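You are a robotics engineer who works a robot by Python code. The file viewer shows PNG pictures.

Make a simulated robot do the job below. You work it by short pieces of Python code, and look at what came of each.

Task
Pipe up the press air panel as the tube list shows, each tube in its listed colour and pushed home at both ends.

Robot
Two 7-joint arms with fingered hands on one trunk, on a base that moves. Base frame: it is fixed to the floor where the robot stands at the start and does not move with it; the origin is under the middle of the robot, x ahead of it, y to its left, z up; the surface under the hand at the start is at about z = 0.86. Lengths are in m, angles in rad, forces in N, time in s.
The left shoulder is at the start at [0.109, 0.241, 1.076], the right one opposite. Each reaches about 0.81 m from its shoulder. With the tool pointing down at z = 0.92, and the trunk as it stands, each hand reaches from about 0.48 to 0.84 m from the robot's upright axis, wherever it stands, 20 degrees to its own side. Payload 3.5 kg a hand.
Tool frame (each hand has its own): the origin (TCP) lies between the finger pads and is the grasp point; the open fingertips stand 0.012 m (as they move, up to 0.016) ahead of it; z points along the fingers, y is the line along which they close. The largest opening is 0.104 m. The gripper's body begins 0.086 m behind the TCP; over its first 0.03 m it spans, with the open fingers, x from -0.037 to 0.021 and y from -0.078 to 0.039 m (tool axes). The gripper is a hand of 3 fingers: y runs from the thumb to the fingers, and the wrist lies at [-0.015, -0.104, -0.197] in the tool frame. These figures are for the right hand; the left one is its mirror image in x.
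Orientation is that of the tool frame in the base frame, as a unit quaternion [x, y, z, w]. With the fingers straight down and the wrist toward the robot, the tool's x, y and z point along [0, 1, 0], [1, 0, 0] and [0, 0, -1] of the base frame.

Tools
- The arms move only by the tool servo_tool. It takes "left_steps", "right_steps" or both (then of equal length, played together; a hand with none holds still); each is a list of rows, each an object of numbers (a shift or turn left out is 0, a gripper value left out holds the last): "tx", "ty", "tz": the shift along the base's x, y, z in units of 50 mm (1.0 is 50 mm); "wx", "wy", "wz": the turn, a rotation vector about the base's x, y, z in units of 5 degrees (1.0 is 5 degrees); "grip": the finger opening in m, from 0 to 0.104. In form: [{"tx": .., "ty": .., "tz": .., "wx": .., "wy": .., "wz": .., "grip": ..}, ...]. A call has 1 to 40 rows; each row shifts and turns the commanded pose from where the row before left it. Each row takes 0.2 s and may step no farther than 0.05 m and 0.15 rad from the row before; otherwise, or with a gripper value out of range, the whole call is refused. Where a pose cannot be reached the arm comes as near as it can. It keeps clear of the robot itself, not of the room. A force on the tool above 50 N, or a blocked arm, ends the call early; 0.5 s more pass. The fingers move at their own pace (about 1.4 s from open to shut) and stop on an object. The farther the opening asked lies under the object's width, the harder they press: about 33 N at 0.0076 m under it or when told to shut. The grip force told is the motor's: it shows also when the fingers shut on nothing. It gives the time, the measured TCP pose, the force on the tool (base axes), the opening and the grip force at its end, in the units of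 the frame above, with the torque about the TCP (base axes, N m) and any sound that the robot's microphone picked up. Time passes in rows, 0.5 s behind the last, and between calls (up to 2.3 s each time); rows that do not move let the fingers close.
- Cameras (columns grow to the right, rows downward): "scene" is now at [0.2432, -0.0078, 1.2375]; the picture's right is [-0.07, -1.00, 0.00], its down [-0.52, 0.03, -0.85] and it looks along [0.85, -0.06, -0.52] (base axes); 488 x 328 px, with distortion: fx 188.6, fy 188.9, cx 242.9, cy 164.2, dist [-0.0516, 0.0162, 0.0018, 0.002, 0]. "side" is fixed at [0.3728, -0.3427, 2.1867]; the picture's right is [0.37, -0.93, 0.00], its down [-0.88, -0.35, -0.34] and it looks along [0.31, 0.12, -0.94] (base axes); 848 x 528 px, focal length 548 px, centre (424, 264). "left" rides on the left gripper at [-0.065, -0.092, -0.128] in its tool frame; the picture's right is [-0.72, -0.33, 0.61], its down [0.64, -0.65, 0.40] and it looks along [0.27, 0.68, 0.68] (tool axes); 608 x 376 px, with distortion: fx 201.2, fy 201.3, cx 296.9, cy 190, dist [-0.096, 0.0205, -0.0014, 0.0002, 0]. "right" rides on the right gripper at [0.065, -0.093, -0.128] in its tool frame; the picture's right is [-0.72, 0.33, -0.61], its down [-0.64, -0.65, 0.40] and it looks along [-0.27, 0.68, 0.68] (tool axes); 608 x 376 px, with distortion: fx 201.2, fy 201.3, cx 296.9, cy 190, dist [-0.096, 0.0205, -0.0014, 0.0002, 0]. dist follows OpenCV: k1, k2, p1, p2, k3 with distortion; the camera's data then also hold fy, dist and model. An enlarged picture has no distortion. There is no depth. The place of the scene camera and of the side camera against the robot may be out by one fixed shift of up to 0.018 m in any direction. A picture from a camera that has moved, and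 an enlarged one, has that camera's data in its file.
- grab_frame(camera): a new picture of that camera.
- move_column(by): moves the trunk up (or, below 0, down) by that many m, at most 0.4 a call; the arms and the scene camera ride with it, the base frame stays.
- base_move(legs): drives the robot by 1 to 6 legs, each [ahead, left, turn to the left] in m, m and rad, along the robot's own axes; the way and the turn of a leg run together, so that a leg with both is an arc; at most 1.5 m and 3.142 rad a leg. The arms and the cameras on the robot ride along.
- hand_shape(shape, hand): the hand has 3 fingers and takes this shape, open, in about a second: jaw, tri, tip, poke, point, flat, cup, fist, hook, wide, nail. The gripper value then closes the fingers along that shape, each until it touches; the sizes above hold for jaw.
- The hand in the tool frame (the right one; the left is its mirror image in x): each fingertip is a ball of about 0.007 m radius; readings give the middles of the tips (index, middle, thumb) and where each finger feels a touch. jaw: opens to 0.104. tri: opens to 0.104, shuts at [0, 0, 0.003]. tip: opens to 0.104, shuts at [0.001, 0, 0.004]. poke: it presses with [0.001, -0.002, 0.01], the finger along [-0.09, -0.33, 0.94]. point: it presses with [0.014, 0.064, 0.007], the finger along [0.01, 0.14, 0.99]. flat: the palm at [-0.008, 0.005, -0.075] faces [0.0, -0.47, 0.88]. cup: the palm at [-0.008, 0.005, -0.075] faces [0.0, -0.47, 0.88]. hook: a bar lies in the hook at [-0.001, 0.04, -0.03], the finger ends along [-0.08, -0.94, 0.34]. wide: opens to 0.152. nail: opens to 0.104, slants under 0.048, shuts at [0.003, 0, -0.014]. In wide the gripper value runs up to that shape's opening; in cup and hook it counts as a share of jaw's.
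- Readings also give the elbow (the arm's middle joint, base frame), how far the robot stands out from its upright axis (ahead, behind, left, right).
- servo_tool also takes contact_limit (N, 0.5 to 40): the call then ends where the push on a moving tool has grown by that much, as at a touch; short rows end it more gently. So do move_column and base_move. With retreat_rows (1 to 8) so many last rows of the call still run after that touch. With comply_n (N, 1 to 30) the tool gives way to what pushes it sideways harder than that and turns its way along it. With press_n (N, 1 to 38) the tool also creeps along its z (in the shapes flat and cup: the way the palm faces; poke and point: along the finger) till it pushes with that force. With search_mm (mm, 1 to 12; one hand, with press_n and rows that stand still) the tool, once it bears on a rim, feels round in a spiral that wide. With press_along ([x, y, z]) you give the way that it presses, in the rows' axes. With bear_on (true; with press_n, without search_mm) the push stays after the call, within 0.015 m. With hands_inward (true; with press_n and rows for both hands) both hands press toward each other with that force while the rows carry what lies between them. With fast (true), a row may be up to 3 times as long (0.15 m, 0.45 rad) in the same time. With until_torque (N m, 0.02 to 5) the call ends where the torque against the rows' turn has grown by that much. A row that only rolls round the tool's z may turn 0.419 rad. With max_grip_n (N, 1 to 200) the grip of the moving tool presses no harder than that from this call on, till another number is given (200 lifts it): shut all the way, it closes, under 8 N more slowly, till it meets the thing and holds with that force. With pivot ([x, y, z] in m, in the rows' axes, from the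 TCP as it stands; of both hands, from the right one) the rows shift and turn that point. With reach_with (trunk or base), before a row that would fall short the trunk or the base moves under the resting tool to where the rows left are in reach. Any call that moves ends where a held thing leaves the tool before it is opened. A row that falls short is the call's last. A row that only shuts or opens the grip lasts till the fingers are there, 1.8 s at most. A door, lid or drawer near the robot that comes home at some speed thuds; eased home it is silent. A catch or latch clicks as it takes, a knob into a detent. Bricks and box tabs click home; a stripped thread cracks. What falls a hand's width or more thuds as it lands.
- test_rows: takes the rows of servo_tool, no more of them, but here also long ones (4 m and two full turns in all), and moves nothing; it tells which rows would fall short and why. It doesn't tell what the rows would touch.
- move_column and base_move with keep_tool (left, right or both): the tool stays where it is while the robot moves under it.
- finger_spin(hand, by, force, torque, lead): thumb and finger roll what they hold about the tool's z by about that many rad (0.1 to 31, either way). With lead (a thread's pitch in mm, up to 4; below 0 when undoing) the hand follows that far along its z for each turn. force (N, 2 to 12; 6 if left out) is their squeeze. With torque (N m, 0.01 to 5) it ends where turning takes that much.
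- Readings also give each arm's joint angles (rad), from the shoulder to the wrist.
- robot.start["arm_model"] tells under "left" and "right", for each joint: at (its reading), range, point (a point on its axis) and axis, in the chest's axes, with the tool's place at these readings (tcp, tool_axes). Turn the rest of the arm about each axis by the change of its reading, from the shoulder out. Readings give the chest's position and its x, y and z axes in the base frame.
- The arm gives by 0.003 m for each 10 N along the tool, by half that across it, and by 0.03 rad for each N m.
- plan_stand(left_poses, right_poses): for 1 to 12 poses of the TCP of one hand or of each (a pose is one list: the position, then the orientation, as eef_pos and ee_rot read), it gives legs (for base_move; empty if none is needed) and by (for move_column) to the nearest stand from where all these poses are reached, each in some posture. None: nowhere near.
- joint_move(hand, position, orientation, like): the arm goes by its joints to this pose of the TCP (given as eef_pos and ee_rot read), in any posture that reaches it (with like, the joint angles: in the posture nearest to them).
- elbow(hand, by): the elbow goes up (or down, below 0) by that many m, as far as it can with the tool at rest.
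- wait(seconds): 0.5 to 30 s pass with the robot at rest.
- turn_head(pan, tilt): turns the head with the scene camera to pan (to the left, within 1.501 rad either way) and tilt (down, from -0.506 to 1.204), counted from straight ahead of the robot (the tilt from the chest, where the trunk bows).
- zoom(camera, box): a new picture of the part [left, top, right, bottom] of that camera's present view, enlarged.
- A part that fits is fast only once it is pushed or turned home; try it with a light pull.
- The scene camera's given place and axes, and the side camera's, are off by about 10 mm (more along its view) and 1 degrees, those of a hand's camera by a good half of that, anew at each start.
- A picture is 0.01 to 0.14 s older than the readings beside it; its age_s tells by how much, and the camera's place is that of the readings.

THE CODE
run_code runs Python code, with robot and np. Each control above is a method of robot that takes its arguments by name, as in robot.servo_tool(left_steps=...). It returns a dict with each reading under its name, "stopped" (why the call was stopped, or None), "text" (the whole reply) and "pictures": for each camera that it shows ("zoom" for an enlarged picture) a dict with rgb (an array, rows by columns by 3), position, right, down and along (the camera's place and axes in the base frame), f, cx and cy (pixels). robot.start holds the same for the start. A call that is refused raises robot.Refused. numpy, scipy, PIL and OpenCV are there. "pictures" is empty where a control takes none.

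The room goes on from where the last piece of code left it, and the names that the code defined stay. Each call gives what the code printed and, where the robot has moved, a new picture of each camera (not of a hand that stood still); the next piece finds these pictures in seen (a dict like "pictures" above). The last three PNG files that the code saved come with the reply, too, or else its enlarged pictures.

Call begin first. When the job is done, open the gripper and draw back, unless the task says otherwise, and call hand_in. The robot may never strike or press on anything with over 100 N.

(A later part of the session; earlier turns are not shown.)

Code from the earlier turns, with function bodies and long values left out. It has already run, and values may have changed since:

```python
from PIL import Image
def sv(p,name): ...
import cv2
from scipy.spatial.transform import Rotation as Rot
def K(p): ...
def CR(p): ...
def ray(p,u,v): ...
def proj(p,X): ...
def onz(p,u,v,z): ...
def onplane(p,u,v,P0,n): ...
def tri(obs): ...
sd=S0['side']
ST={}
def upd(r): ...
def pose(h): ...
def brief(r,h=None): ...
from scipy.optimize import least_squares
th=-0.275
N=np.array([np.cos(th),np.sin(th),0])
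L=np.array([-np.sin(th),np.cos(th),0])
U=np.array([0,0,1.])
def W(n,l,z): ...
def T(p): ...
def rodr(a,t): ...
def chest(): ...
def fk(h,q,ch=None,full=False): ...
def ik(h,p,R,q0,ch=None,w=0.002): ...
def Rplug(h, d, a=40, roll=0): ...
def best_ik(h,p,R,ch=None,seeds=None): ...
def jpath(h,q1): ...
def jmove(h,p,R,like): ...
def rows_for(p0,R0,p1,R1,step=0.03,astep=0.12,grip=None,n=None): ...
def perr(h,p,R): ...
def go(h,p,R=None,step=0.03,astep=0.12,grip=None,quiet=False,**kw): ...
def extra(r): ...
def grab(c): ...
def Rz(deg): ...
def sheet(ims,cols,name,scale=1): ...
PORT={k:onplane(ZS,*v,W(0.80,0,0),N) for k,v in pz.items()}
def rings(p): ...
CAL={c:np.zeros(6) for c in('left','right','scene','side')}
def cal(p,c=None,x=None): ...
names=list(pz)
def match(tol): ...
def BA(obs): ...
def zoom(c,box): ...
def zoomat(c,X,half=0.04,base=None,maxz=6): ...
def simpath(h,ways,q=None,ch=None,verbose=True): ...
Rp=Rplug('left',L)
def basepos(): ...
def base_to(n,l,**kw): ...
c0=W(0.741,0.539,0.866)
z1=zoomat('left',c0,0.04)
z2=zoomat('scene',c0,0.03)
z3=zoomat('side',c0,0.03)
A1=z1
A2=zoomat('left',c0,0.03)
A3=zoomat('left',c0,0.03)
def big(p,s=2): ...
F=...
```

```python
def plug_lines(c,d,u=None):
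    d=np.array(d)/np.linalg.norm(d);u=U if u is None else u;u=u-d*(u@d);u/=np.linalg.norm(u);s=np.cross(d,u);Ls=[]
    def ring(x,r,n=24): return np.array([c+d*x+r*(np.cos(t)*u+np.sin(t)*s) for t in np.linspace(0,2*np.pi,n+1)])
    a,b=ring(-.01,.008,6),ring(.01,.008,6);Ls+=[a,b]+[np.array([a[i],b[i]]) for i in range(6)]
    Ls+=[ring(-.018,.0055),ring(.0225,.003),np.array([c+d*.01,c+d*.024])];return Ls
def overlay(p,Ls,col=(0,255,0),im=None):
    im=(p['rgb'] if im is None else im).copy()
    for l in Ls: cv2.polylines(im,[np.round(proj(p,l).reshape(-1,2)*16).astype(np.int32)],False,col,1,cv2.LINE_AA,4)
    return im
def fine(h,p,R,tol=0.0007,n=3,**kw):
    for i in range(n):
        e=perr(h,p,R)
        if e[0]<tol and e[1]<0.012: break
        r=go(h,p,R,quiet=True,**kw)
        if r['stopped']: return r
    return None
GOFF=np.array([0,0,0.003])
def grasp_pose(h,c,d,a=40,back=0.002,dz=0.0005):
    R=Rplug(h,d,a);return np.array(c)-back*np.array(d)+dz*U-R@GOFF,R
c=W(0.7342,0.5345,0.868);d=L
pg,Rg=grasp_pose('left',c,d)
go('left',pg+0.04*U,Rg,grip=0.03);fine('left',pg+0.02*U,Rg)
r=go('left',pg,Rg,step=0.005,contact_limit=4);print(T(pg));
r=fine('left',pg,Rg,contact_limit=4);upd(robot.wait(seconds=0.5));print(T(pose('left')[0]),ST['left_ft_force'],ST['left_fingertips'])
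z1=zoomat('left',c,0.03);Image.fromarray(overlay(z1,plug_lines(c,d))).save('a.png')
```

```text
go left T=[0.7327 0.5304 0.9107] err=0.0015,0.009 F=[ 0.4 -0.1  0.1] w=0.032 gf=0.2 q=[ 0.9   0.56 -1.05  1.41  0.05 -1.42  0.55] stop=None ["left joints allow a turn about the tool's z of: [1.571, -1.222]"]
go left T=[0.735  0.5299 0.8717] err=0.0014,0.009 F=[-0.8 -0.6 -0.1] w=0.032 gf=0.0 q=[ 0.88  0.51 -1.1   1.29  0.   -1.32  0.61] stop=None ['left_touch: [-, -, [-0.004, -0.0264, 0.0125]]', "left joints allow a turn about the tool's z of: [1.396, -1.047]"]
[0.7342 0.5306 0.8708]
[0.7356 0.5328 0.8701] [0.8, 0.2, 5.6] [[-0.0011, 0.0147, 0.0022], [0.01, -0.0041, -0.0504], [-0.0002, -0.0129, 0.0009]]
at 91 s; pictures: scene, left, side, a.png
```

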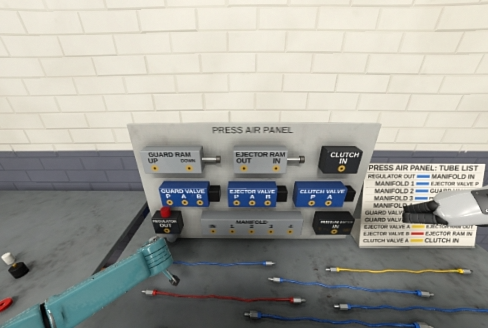

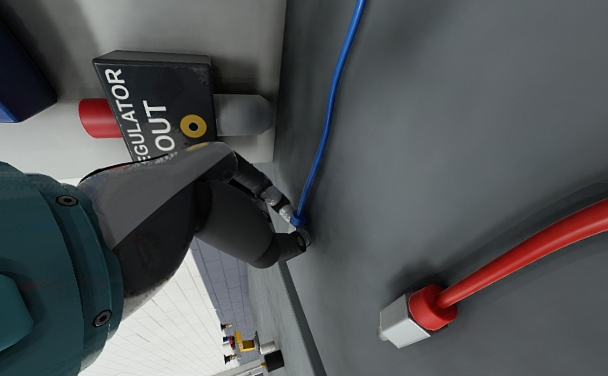

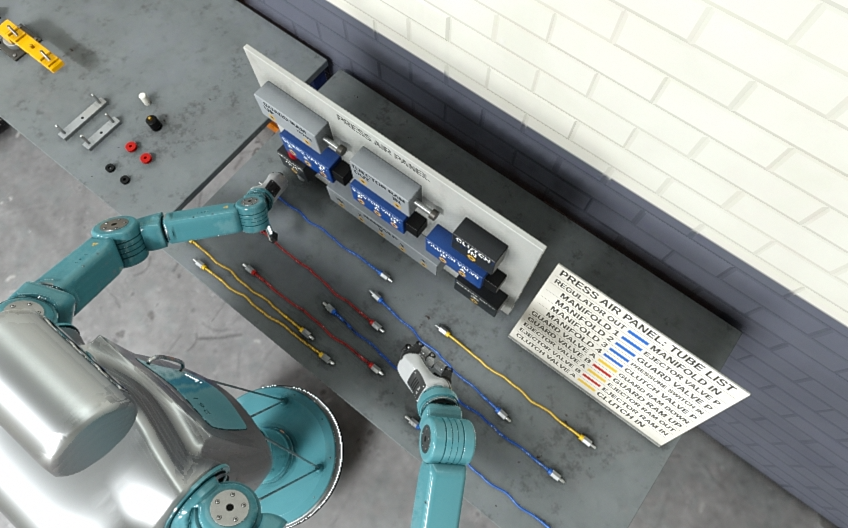

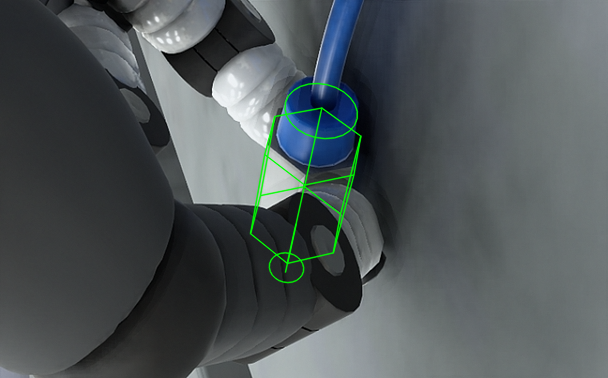

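```python
r=upd(robot.wait(seconds=0.5));print(r['text'])
```

```text
time: 91.2
left_eef_pos: [0.8519, 0.312, 0.871]
left_ee_rot: [0.747, 0.569, 0.274, -0.208]
left_ft_force: [-0.1, -1.3, 7.4]
left_mean force: [-1.2, -0.33, 6.98]
left_moment: [0.03, -0.05, 0.0]
left_gripper_width: 0.0243
left_grip_force: 0.5
left_shape: tip
left_fingertips: [[0.0002, 0.0172, 0.0037], [0.0082, -0.0036, -0.0524], [0.0003, -0.0205, 0.0025]]
left_touch: [[-0.003, 0.0179, 0.0123], -, [-0.0035, -0.0235, 0.0125]]
left_joint angles: [0.881, 0.51, -1.094, 1.279, 0.002, -1.319, 0.614]
left_elbow: [0.5373, 0.4341, 1.0894]
right_eef_pos: [0.5477, -0.2926, 1.1703]
right_ee_rot: [0.125, 0.932, -0.045, 0.337]
right_ft_force: [-0.5, -0.2, -0.4]
right_mean force: [0.25, -0.13, -0.1]
right_moment: [0.04, 0.02, 0.02]
right_gripper_width: 0.0134
right_grip_force: 0.0
right_shape: nail
right_fingertips: [[0.0036, 0.0142, -0.0132], [-0.0093, -0.0042, -0.0465], [0.0024, -0.0143, -0.0146]]
right_joint angles: [0.977, 1.482, -0.649, 1.998, 1.984, -0.976, -1.389]
right_elbow: [0.1421, -0.393, 1.2606]
trunk travel left (down, up): [-0.367, 0.387]
robot x, y, heading: [0.195, 0.1513, -0.276]
stands out: [0.635, 0.24, 0.442, 0.605]
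chest position: [0.2208, 0.143, 1.2722]
chest axes: [[0.9596, -0.2697, -0.0797], [0.2706, 0.9627, 0.0004], [0.0766, -0.0219, 0.9968]]
head pan, tilt: [0.0, 0.449]
at 91 s; pictures: scene, side
```

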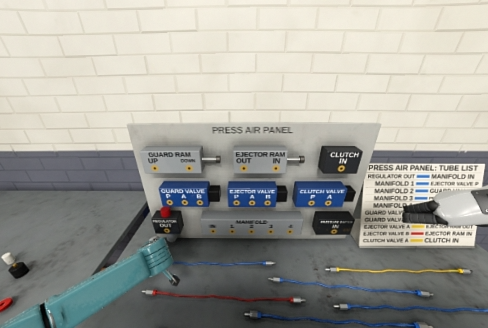

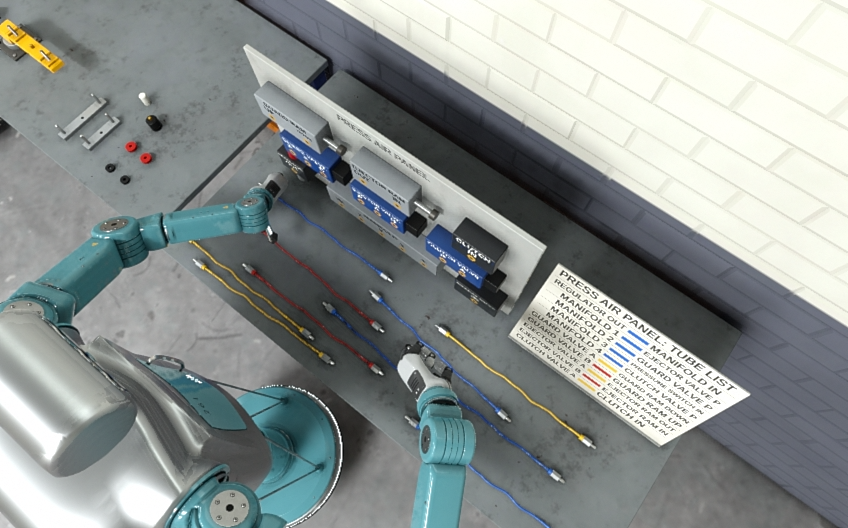

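```python
def rel(h,dv,n=1,rv=None,grip=None,**kw):
    t=np.array(dv)/n/0.05;row=dict(tx=float(t[0]),ty=float(t[1]),tz=float(t[2]))
    if rv is not None:
        w=np.degrees(np.array(rv)/n)/5;row.update(wx=float(w[0]),wy=float(w[1]),wz=float(w[2]))
    if grip is not None: row['grip']=float(grip)
    return upd(robot.servo_tool(**{h+'_steps':[dict(row) for _ in range(n)]},**kw))
def show(h,r=None,tag=''):
    s=r or ST
    print(tag,h,'T',T(s[h+'_eef_pos']),'F',T(s[h+'_ft_force']).round(1),'w',s[h+'_gripper_width'],'gf',s[h+'_grip_force'],'tips',s[h+'_fingertips'][0],s[h+'_fingertips'][2],'stop',s['stopped'],[e for e in extra(r) if 'joints allow' not in e] if r else '')
r=rel('left',0.008*U,2);show('left',r)
pg=pg.copy();pg[2]=0.8728
r=go('left',pg,Rg,step=0.004);r=upd(robot.wait(seconds=0.5));show('left',r);print(T(pg))
r=rel('left',[0,0,0],1,grip=0.0);show('left',r)
r=upd(robot.wait(seconds=0.5));show('left',r)
r=rel('left',0.03*U,4);show('left',r)
r=upd(robot.wait(seconds=0.5));show('left',r)
def nominal(h,a=40,back=0.002):
    p,R=pose(h);s=-1 if h=='right' else 1;a=np.radians(a);d=R@np.array([s*np.cos(a),0,np.sin(a)]);u=R@np.array([s*np.sin(a),0,-np.cos(a)])
    return p+R@GOFF+back*d-0.002*u,d,u
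cc,dd,uu=nominal('left')
z1=zoomat('left',cc,0.03);z2=zoomat('scene',cc,0.03)
sheet([z1['rgb'],overlay(z1,plug_lines(cc,dd,uu)),z2['rgb']],3,'a.png')
```

```text
left T [0.7353 0.5324 0.8757] F [ 0.4  0.4 -0.4] w 0.028 gf 0.0 tips [-0.0002, 0.0214, 0.0034] [-0.0002, -0.022, 0.0032] stop None []
go left T=[0.7338 0.5307 0.8726] err=0.0005,0.006 F=[-0.2  0.1  0.3] w=0.0285 gf=0.1 q=[ 0.88  0.52 -1.09  1.3   0.01 -1.33  0.6 ] stop=None ["left joints allow a turn about the tool's z of: [1.396, -1.047]"]
 left T [0.7338 0.5304 0.8725] F [ 0.5 -0.5 -0.1] w 0.0285 gf 0.1 tips [-0.0002, 0.0214, 0.0034] [-0.0004, -0.0231, 0.0033] stop None []
[0.7342 0.5306 0.8728]
 left T [0.7339 0.5303 0.8726] F [ 0.7 -0.6  0.3] w 0.0083 gf 22.0 tips [-0.0008, 0.0115, 0.0034] [0.0014, -0.0128, 0.003] stop None ['left_touch: [[-0.0012, 0.008, 0.0043], -, [0.0004, -0.0063, 0.0032]]']
 left T [0.7339 0.5303 0.8726] F [-1.1 -0.3 -0.3] w 0.0093 gf 14.6 tips [-0.0001, 0.0121, 0.0043] [-0.0006, -0.012, 0.0037] stop None ['left_touch: [[-0.0012, 0.0079, 0.0046], -, [-0.0004, -0.0077, 0.0025]]']
 left T [0.7329 0.5305 0.9029] F [ 0.2 -0.3  0.1] w 0.0101 gf 14.9 tips [-0.0004, 0.0123, 0.0035] [-0.0006, -0.012, 0.0037] stop None ['left_touch: [[-0.0018, 0.0083, 0.0049], -, [0.0003, -0.0081, 0.0032]]']
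 left T [0.733  0.5305 0.9029] F [-0.3 -0.1 -0.6] w 0.0101 gf 15.0 tips [-0.0004, 0.0123, 0.0035] [-0.0006, -0.012, 0.0037] stop None ['left_touch: [[-0.001, 0.0076, 0.005], -, [-0.001, -0.0076, 0.0029]]']
at 97 s; pictures: scene, left, side, a.png
```

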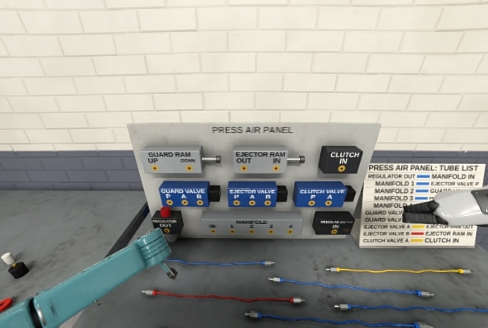

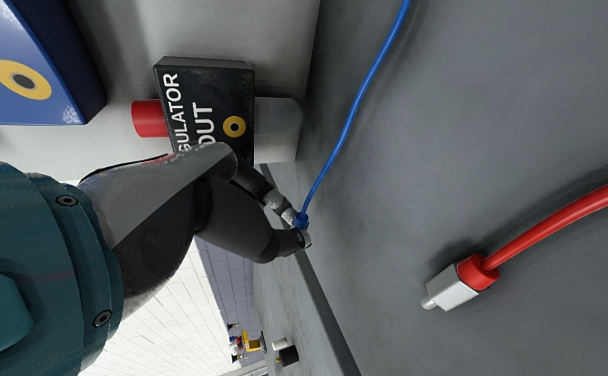

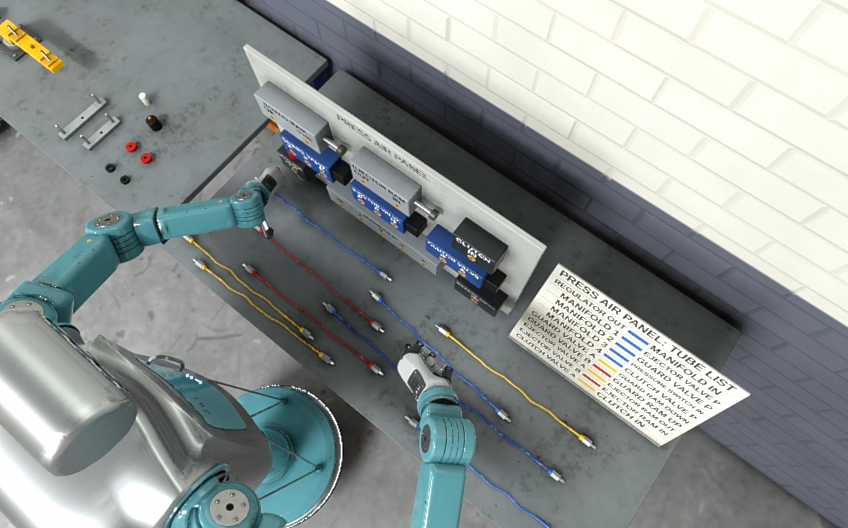

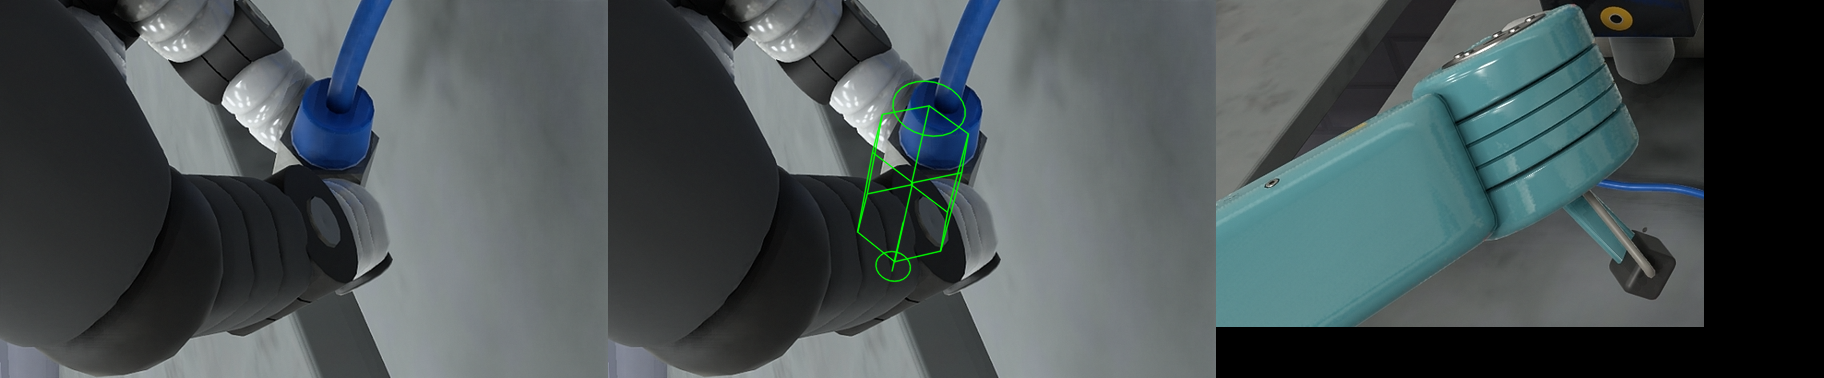

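```python
def pre_pose(h,port,gap,a=40,yaw=0):
    R=Rz(yaw)@Rplug(h,N,a);c=PORT[port]-N*(0.024+gap)
    return c-0.002*N+0.002*U-R@GOFF,R
p1,R1=pre_pose('left','REG',0.035)
go('left',W(0.725,0.51,0.945),Rplug('left',L+0.6*N),step=0.02,astep=0.1)
r=go('left',p1,R1,step=0.02,astep=0.1);r=upd(robot.wait(seconds=0.5));show('left',r)
cc,dd,uu=nominal('left');Ls=plug_lines(cc,dd,uu)
zs=[zoomat(c,cc,0.03) for c in('left','scene','side','right')]
sheet([z['rgb'] for z in zs],2,'a.png');sheet([overlay(z,Ls) for z in zs],2,'b.png')
```

```text
go left T=[0.7246 0.5114 0.9448] err=0.0014,0.005 F=[-0.2  0.5 -0.3] w=0.0102 gf=15.3 q=[ 0.9   0.84 -1.1   1.74  0.25 -1.07  0.25] stop=None ['left_touch: [[-0.0008, 0.0078, 0.0051], -, [0.0001, -0.0061, 0.0027]]', "left joints allow a turn about the tool's z of: [2.269, -2.793]"]
go left T=[0.7386 0.4643 0.9444] err=0.0031,0.010 F=[-0.  -0.2  0.2] w=0.0104 gf=15.0 q=[ 1.13  0.94 -1.34  1.42  1.91 -0.55 -1.73] stop=None ['left_touch: [[-0.0011, 0.0077, 0.0039], -, [-0.0014, -0.0074, 0.0044]]', "left joints allow a turn about the tool's z of: [3.491, -0.524]"]
 left T [0.7385 0.4644 0.9444] F [-0.5 -0.5  0.1] w 0.0111 gf 15.1 tips [-0.0004, 0.0123, 0.0035] [-0.0012, -0.0125, 0.0031] stop None ['left_touch: [[-0.0015, 0.008, 0.0044], -, [-0.0012, -0.0079, 0.0042]]']
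at 103 s; pictures: scene, left, side, a.png, b.png
```

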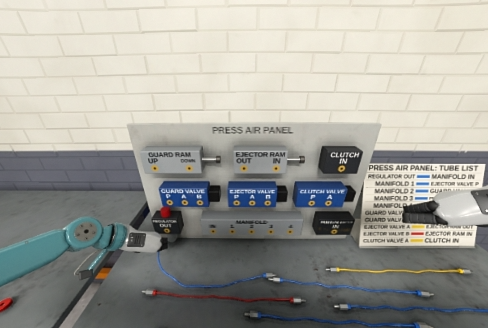

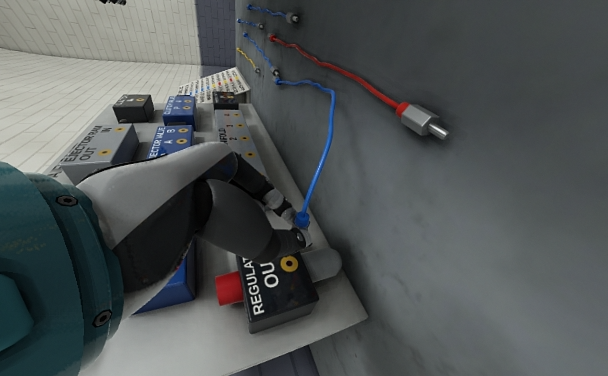

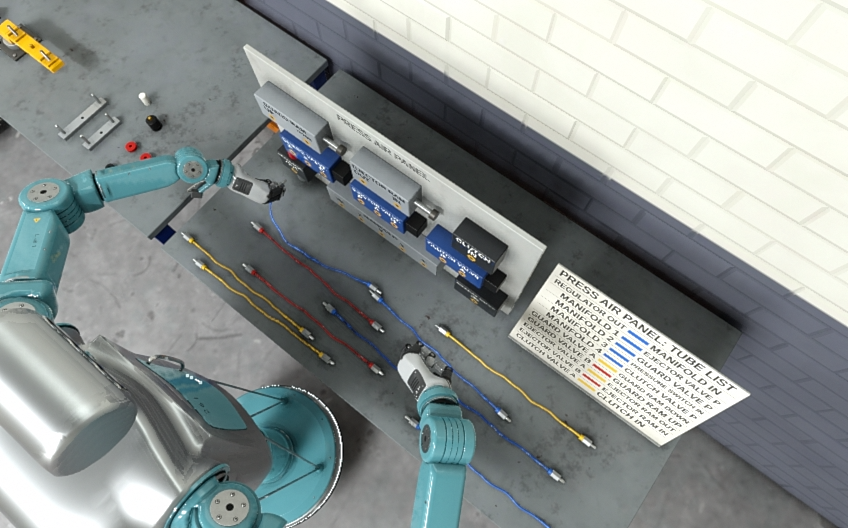

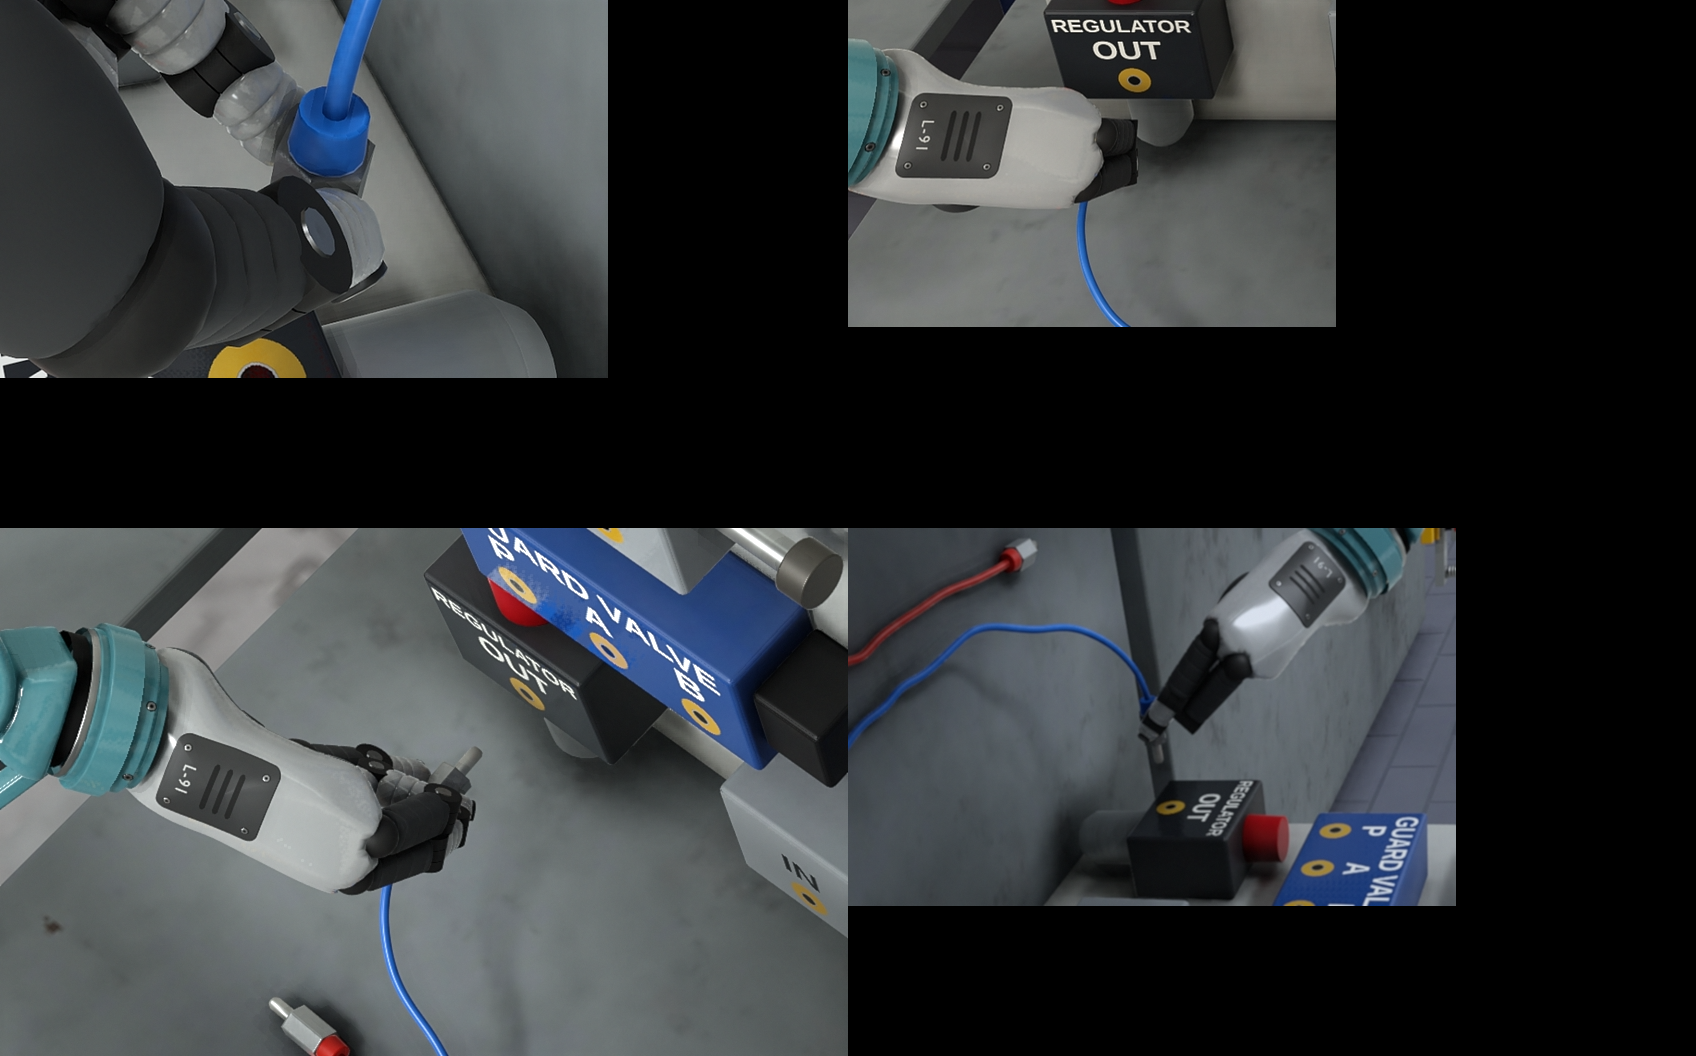

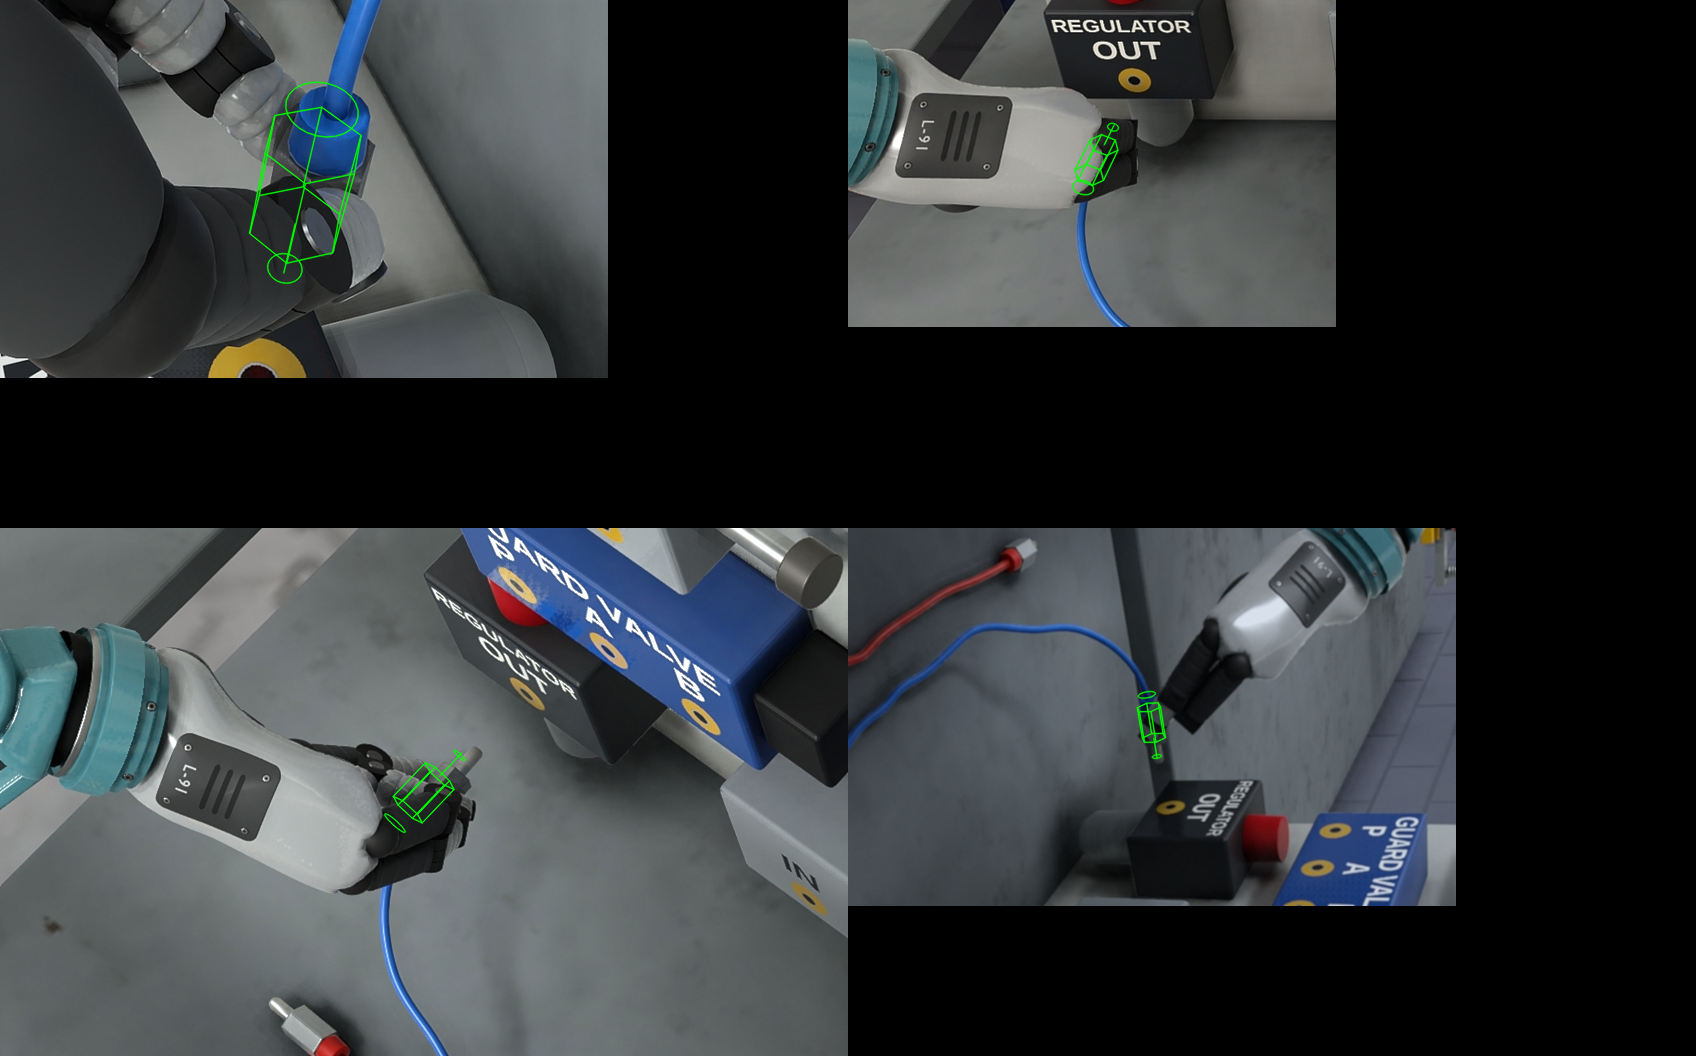

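```python
for k in names:
    t=T(PORT[k]);PORT[k]=W(0.7997+0.0015*(t[1]-0.18),t[1],t[2])
SV=[zoom('side',b) for b in([255,90,375,190],[320,160,440,260],[410,220,530,320])]
for v in SV: v['rings']=rings(v)
def fitcam(c,views,tol,x0=None,prior=(.02,.03)):
    x0=CAL[c] if x0 is None else x0;ob=[]
    X=np.array([PORT[k] for k in names])
    for v in views:
        q=cal(v,x=x0);uv=proj(q,X)
        for rg in v['rings']:
            d=np.linalg.norm(uv-rg[:2],axis=1);j=np.argmin(d)
            if d[j]*np.linalg.norm(X[j]-q['position'])/v['f']<tol: ob.append((v,j,rg[:2]))
    f=lambda x: np.r_[np.concatenate([proj(cal(v,x=x),X[j])-o for v,j,o in ob]),x/np.repeat(prior,3)*0.3]
    s=least_squares(f,x0,loss='soft_l1',f_scale=1,x_scale=0.01);print(c,len(ob),'rms',np.sqrt(np.mean(s.fun[:-6]**2)),s.x);return s.x
print([len(v['rings']) for v in SV])
CAL['side']=fitcam('side',SV,0.012);CAL['side']=fitcam('side',SV,0.003)
print(T(onz(cal(sd),263,185,0.868)))
go('right',W(0.66,0.12,1.02),Rplug('right',N))
upd(robot.wait(seconds=0.5));upd(robot.hand_shape(shape='tip',hand='right'));rel('right',[0,0,0],grip=0.03)
cc,dd,uu=nominal('left');Ls=plug_lines(cc,dd,uu)
zs=[zoomat(c,cc+0.015*N,0.03) for c in('side','right')]
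def crop(p,X,half,out=500):
    u,v=proj(p,X);s=out/2/(half/np.linalg.norm(np.array(X)-p['position'])*p['f'])
    M=np.array([[s,0,out/2-s*u],[0,s,out/2-s*v]]);q=dict(p);q['rgb']=cv2.warpAffine(p['rgb'],M,(out,out),flags=cv2.INTER_CUBIC)
    q['f']=p['f']*s;q.pop('fy',None);q['cx']=s*p['cx']+M[0,2];q['cy']=s*p['cy']+M[1,2];return q
zs=[crop(z,cc+0.015*N,0.04) for z in zs]
sheet([z['rgb'] for z in zs]+[overlay(z,Ls) for z in zs],2,'a.png')
```

```text
[1, 0, 1]
side 1 rms 6.780993373663649e-05 [-0.0011  0.0003  0.0001 -0.0008 -0.0027  0.    ]
side 1 rms 6.780993373663649e-05 [-0.0011  0.0003  0.0001 -0.0008 -0.0027  0.    ]
Traceback (most recent call last):
  File "code21", line 18, in <module>
    print(T(onz(cal(sd),263,185,0.868)))
                ~~~^^^^
  File "code11", line 23, in cal
    c=c or p['cam'];x=CAL[c] if x is None else x;q=dict(p);R=CR(p)
           ~^^^^^^^
KeyError: 'cam'
at 104 s; pictures: 154_zoom.png, 155_zoom.png, 156_zoom.png
```

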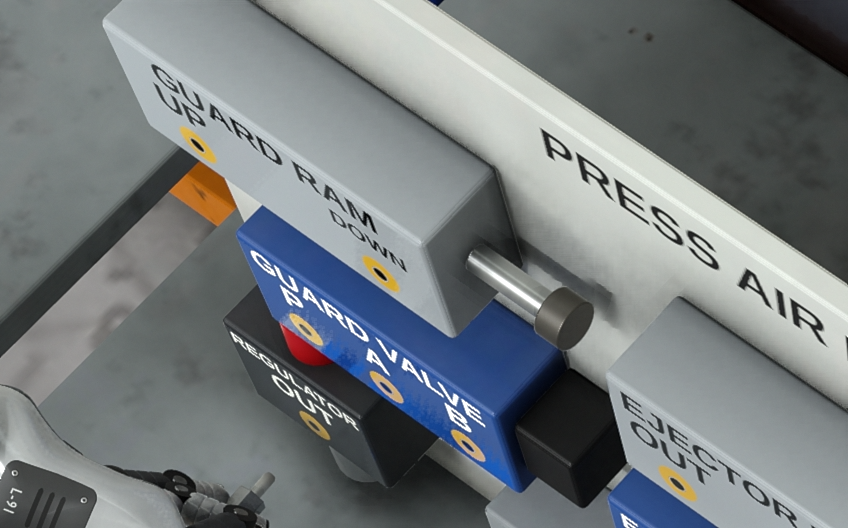

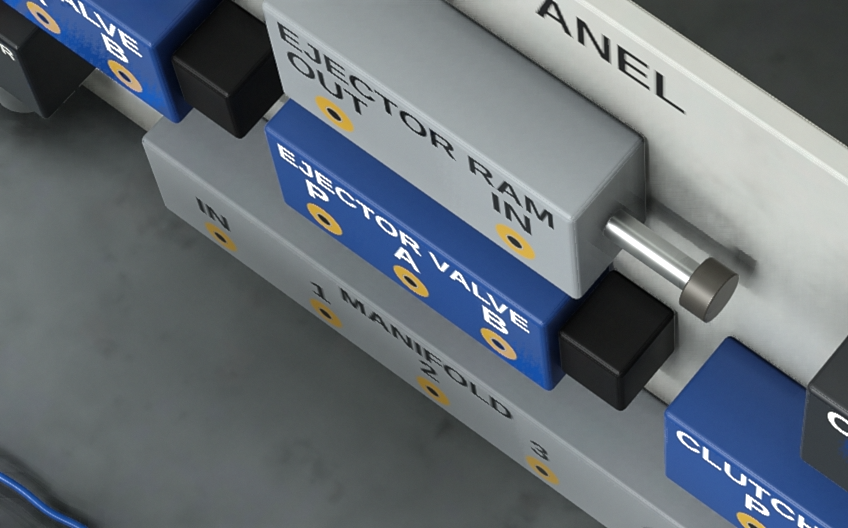

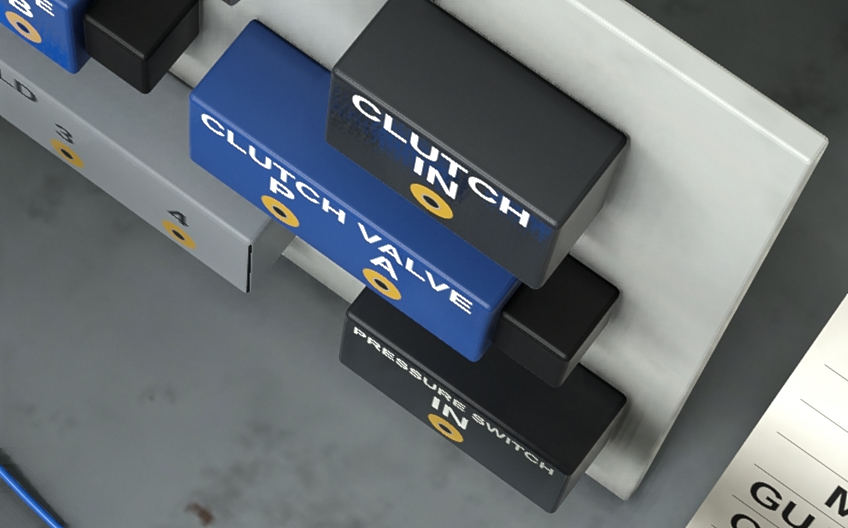

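```python
clk=[[(197,146),(380,273),(305,329),(386,388),(467,446),(314,426),(677,485)],[(124,76),(334,115),(515,241),(323,219),(411,281),(498,344),(220,237),(325,314),(431,391),(542,470)],[(23,28),(67,153),(178,235),(280,212),(381,284),(432,201),(446,428)]]
for v,cs in zip(SV,clk):
    out=[]
    for (u,w) in cs:
        pa=v['rgb'][w-7:w+8,u-7:u+8].astype(float)[...,0];wt=np.clip((np.percentile(pa,85)*0.6-pa),0,None)
        yy,xx=np.mgrid[-7:8,-7:8];wt*=(xx**2+yy**2<=49);out.append((u+(wt*xx).sum()/wt.sum(),w+(wt*yy).sum()/wt.sum(),0,0))
    v['rings']=np.array(out)
CAL['side']=np.zeros(6)
CAL['side']=fitcam('side',SV,0.015);CAL['side']=fitcam('side',SV,0.003)
sd['cam']='side'
print(T(onz(cal(sd),263,185,0.868)))
go('right',W(0.66,0.12,1.02),Rplug('right',N))
upd(robot.wait(seconds=0.5));upd(robot.hand_shape(shape='tip',hand='right'));rel('right',[0,0,0],grip=0.03)
cc,dd,uu=nominal('left');Ls=plug_lines(cc,dd,uu)
zs=[zoomat(c,cc+0.015*N,0.03) for c in('side','right')]
def crop(p,X,half,out=500):
    u,v=proj(p,X);s=out/2/(half/np.linalg.norm(np.array(X)-p['position'])*p['f'])
    M=np.array([[s,0,out/2-s*u],[0,s,out/2-s*v]]);q=dict(p);q['rgb']=cv2.warpAffine(p['rgb'],M,(out,out),flags=cv2.INTER_CUBIC)
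    q['f']=p['f']*s;q.pop('fy',None);q['cx']=s*p['cx']+M[0,2];q['cy']=s*p['cy']+M[1,2];return q
zs=[crop(z,cc+0.025*N,0.05) for z in zs]
def ringline(k,r=0.009): return np.array([PORT[k]+r*(np.cos(t)*L+np.sin(t)*U) for t in np.linspace(0,2*np.pi,33)])
sheet([z['rgb'] for z in zs]+[overlay(z,Ls+[ringline('REG')]) for z in zs],2,'a.png')
```

```text
side 24 rms 0.368210745015203 [ 0.0052  0.0067  0.0044  0.0054 -0.0084 -0.0003]
side 24 rms 0.3682107454757658 [ 0.0052  0.0067  0.0044  0.0054 -0.0084 -0.0003]
[0.7377 0.5451 0.868 ]
go right T=[0.663  0.119  1.0166] err=0.0046,0.003 F=[1.  0.5 0.3] w=0.0134 gf=0.0 q=[ 0.94  0.67 -1.    1.97  0.89 -0.94 -0.7 ] stop=None ['left_touch: [[-0.0007, 0.0083, 0.0038], -, [-0.001, -0.0073, 0.0041]]', "right joints allow a turn about the tool's z of: [1.571, -3.84]"]
at 110 s; pictures: scene, right, side, a.png
```

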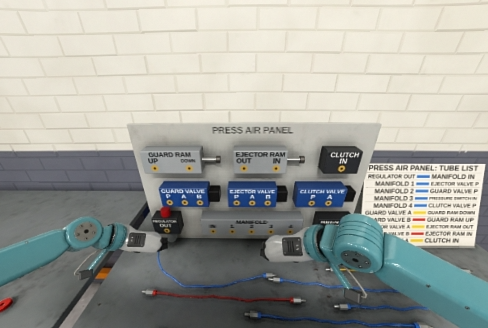

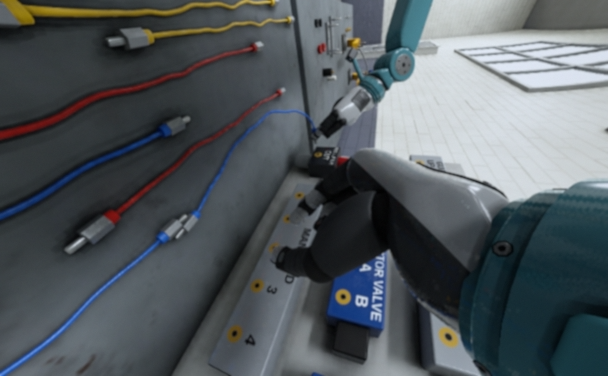

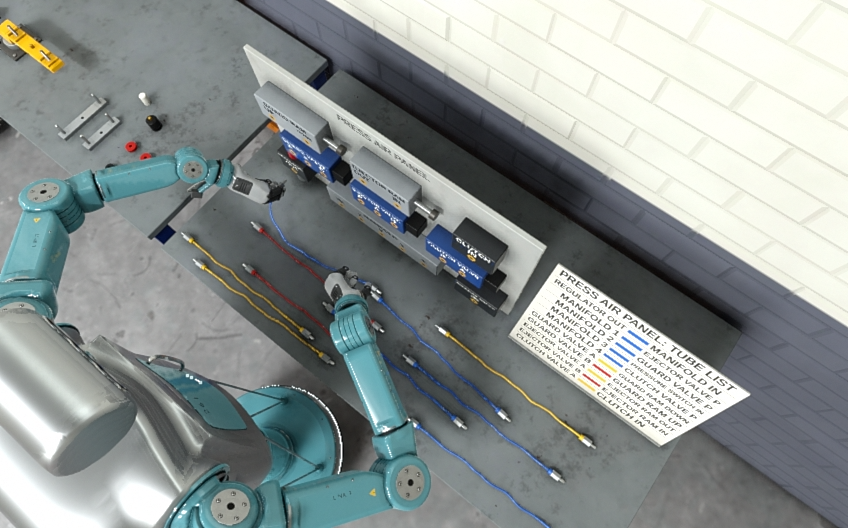

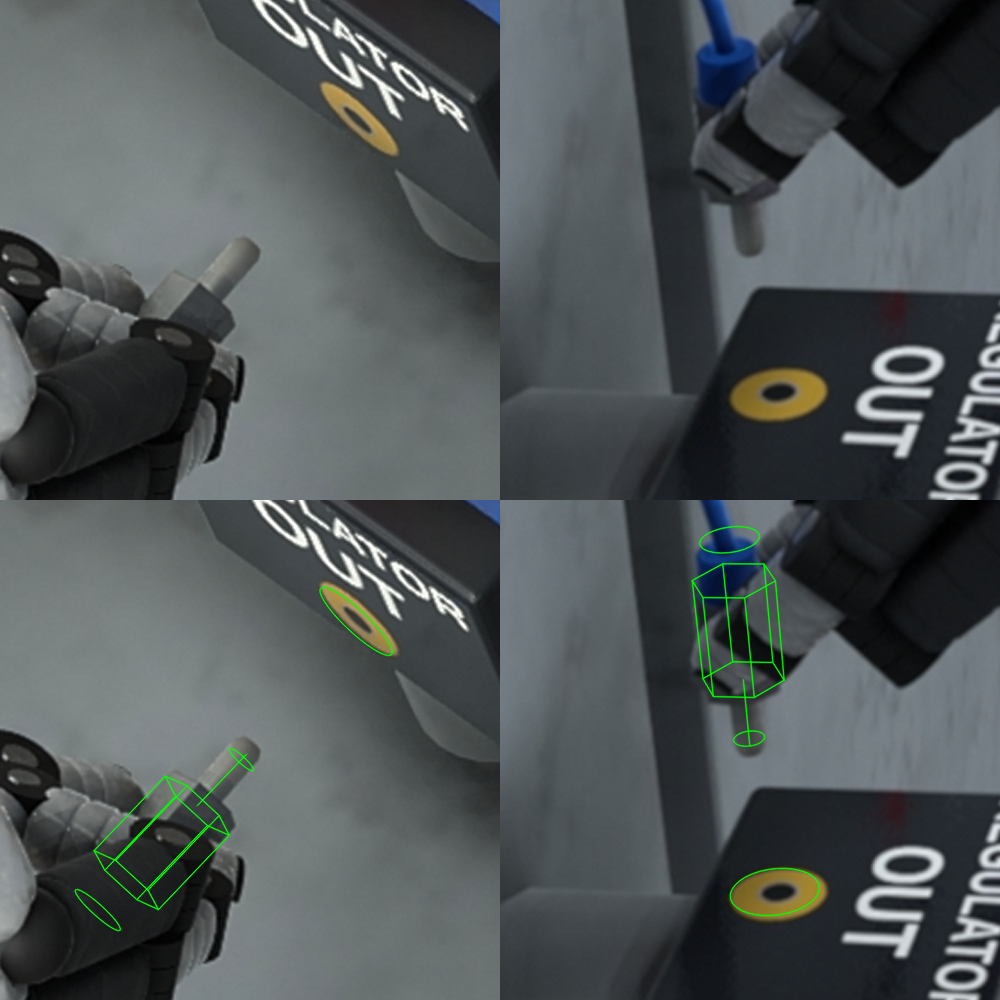

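```python
def shifted(p,X,uv):
    q=dict(p);e=np.array(uv)-proj(p,X);q['cx']=p['cx']+e[0];q['cy']=p['cy']+e[1];return q
s1=shifted(zs[0],PORT['REG'],(358,119));s2=shifted(zs[1],PORT['REG'],(279,393))
tip,e=tri([(s1,251,244),(s2,250,253)]);print('tip',T(tip),e,'nominal',T(cc+0.024*dd),'port',T(PORT['REG']))
base,e=tri([(s1,206,292),(s2,244,192)]);print('base',T(base),e)
zl=zoomat('left',cc,0.03)
col,e=tri([(zl,336,113),(s2,226,47)]);print('col',T(col),e,'nominal',T(cc-0.018*dd))
print(T(tip-col),np.linalg.norm(tip-col))
sv(zl,'a.png')
```

```text
tip [0.7683 0.4659 0.9389] [0.0002 0.0002] nominal [0.7664 0.4645 0.9402] port [0.8001 0.4664 0.9418]
base [0.7553 0.4657 0.939 ] [0.0001 0.0001]
col [0.7256 0.4649 0.9383] [0.0003 0.0003] nominal [0.7244 0.4643 0.9404]
[0.0427 0.001  0.0006] 0.042692242883001295
at 110 s; pictures: a.png
```

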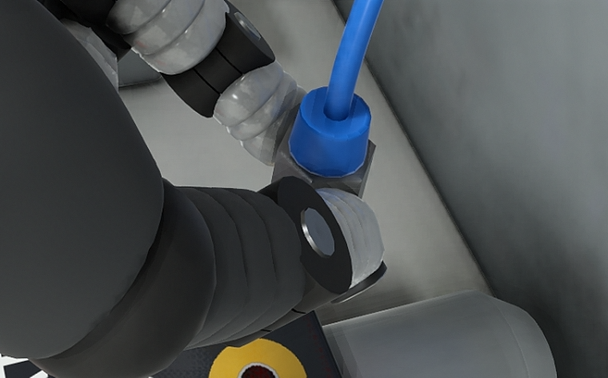

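```python
p0,R0=pose('left');TIP=R0.T@(tip-p0);DIR=R0.T@((tip-col)/np.linalg.norm(tip-col));print(TIP,DIR)
def align_R(R,DIR):
    d=R@DIR;ax=np.cross(d,N);return Rot.from_rotvec(ax/np.linalg.norm(ax)*np.arcsin(np.linalg.norm(ax))).as_matrix()@R
def tiprel(h,port): p,R=pose(h);return T(p+R@TIP-PORT[port])
Ri=align_R(R0,DIR);pi_=PORT['REG']-0.004*N-Ri@TIP
go('left',pi_-0.006*N,Ri,step=0.008,quiet=True);fine('left',pi_,Ri,tol=0.0005);upd(robot.wait(seconds=0.5));print(tiprel('left','REG'))
for i in range(9):
    r=rel('left',0.002*N,1,contact_limit=8);print(tiprel('left','REG'),T(r['left_ft_force']).round(1),r['left_gripper_width'],r['left_grip_force'],r['stopped'],[e for e in extra(r) if 'allow' not in e and 'touch' not in e])
    if r['stopped'] or T(r['left_ft_force'])[0]<-8: break
def views(X,cams=('side','right'),half=0.04,name='a.png',Ls=None):
    zs=[crop(zoomat(c,X,half*0.8),X,half) for c in cams]
    sheet([z['rgb'] for z in zs]+([overlay(z,Ls) for z in zs] if Ls else []),len(cams),name);return zs
zs=views(PORT['REG']-0.015*N,('side','right','left'))
```

```text
[ 0.0193 -0.0013  0.0235] [ 0.7771 -0.0188  0.6291]
[-0.0041  0.0009  0.0007]
[-0.0023 -0.      0.0013] [ 0.1 -0.6 -0.7] 0.0112 14.7 None []
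[0.0001 0.0016 0.0018] [ 0.3 -0.2 -0.8] 0.0112 14.7 None []
[0.0005 0.0007 0.0011] [-0.4  0.8 -0.2] 0.0112 14.2 None []
[0.0032 0.0002 0.0005] [-0.2  0.1  0.1] 0.0112 14.2 None []
[0.0041 0.001  0.0011] [-2.8  0.  -0.3] 0.0109 26.5 None []
[0.0053 0.0001 0.0008] [-3.3  0.3  0.1] 0.009 33.0 None []
[0.0075 0.0006 0.002 ] [-2.8  0.4  0.3] 0.0086 33.0 None []
[0.0089 0.0013 0.0007] [-4.7  0.   0.6] 0.0087 32.2 None []
[0.0099 0.0011 0.0002] [-7.4  0.5  0.5] 0.0087 33.1 None []
at 118 s; pictures: scene, left, side, a.png
```

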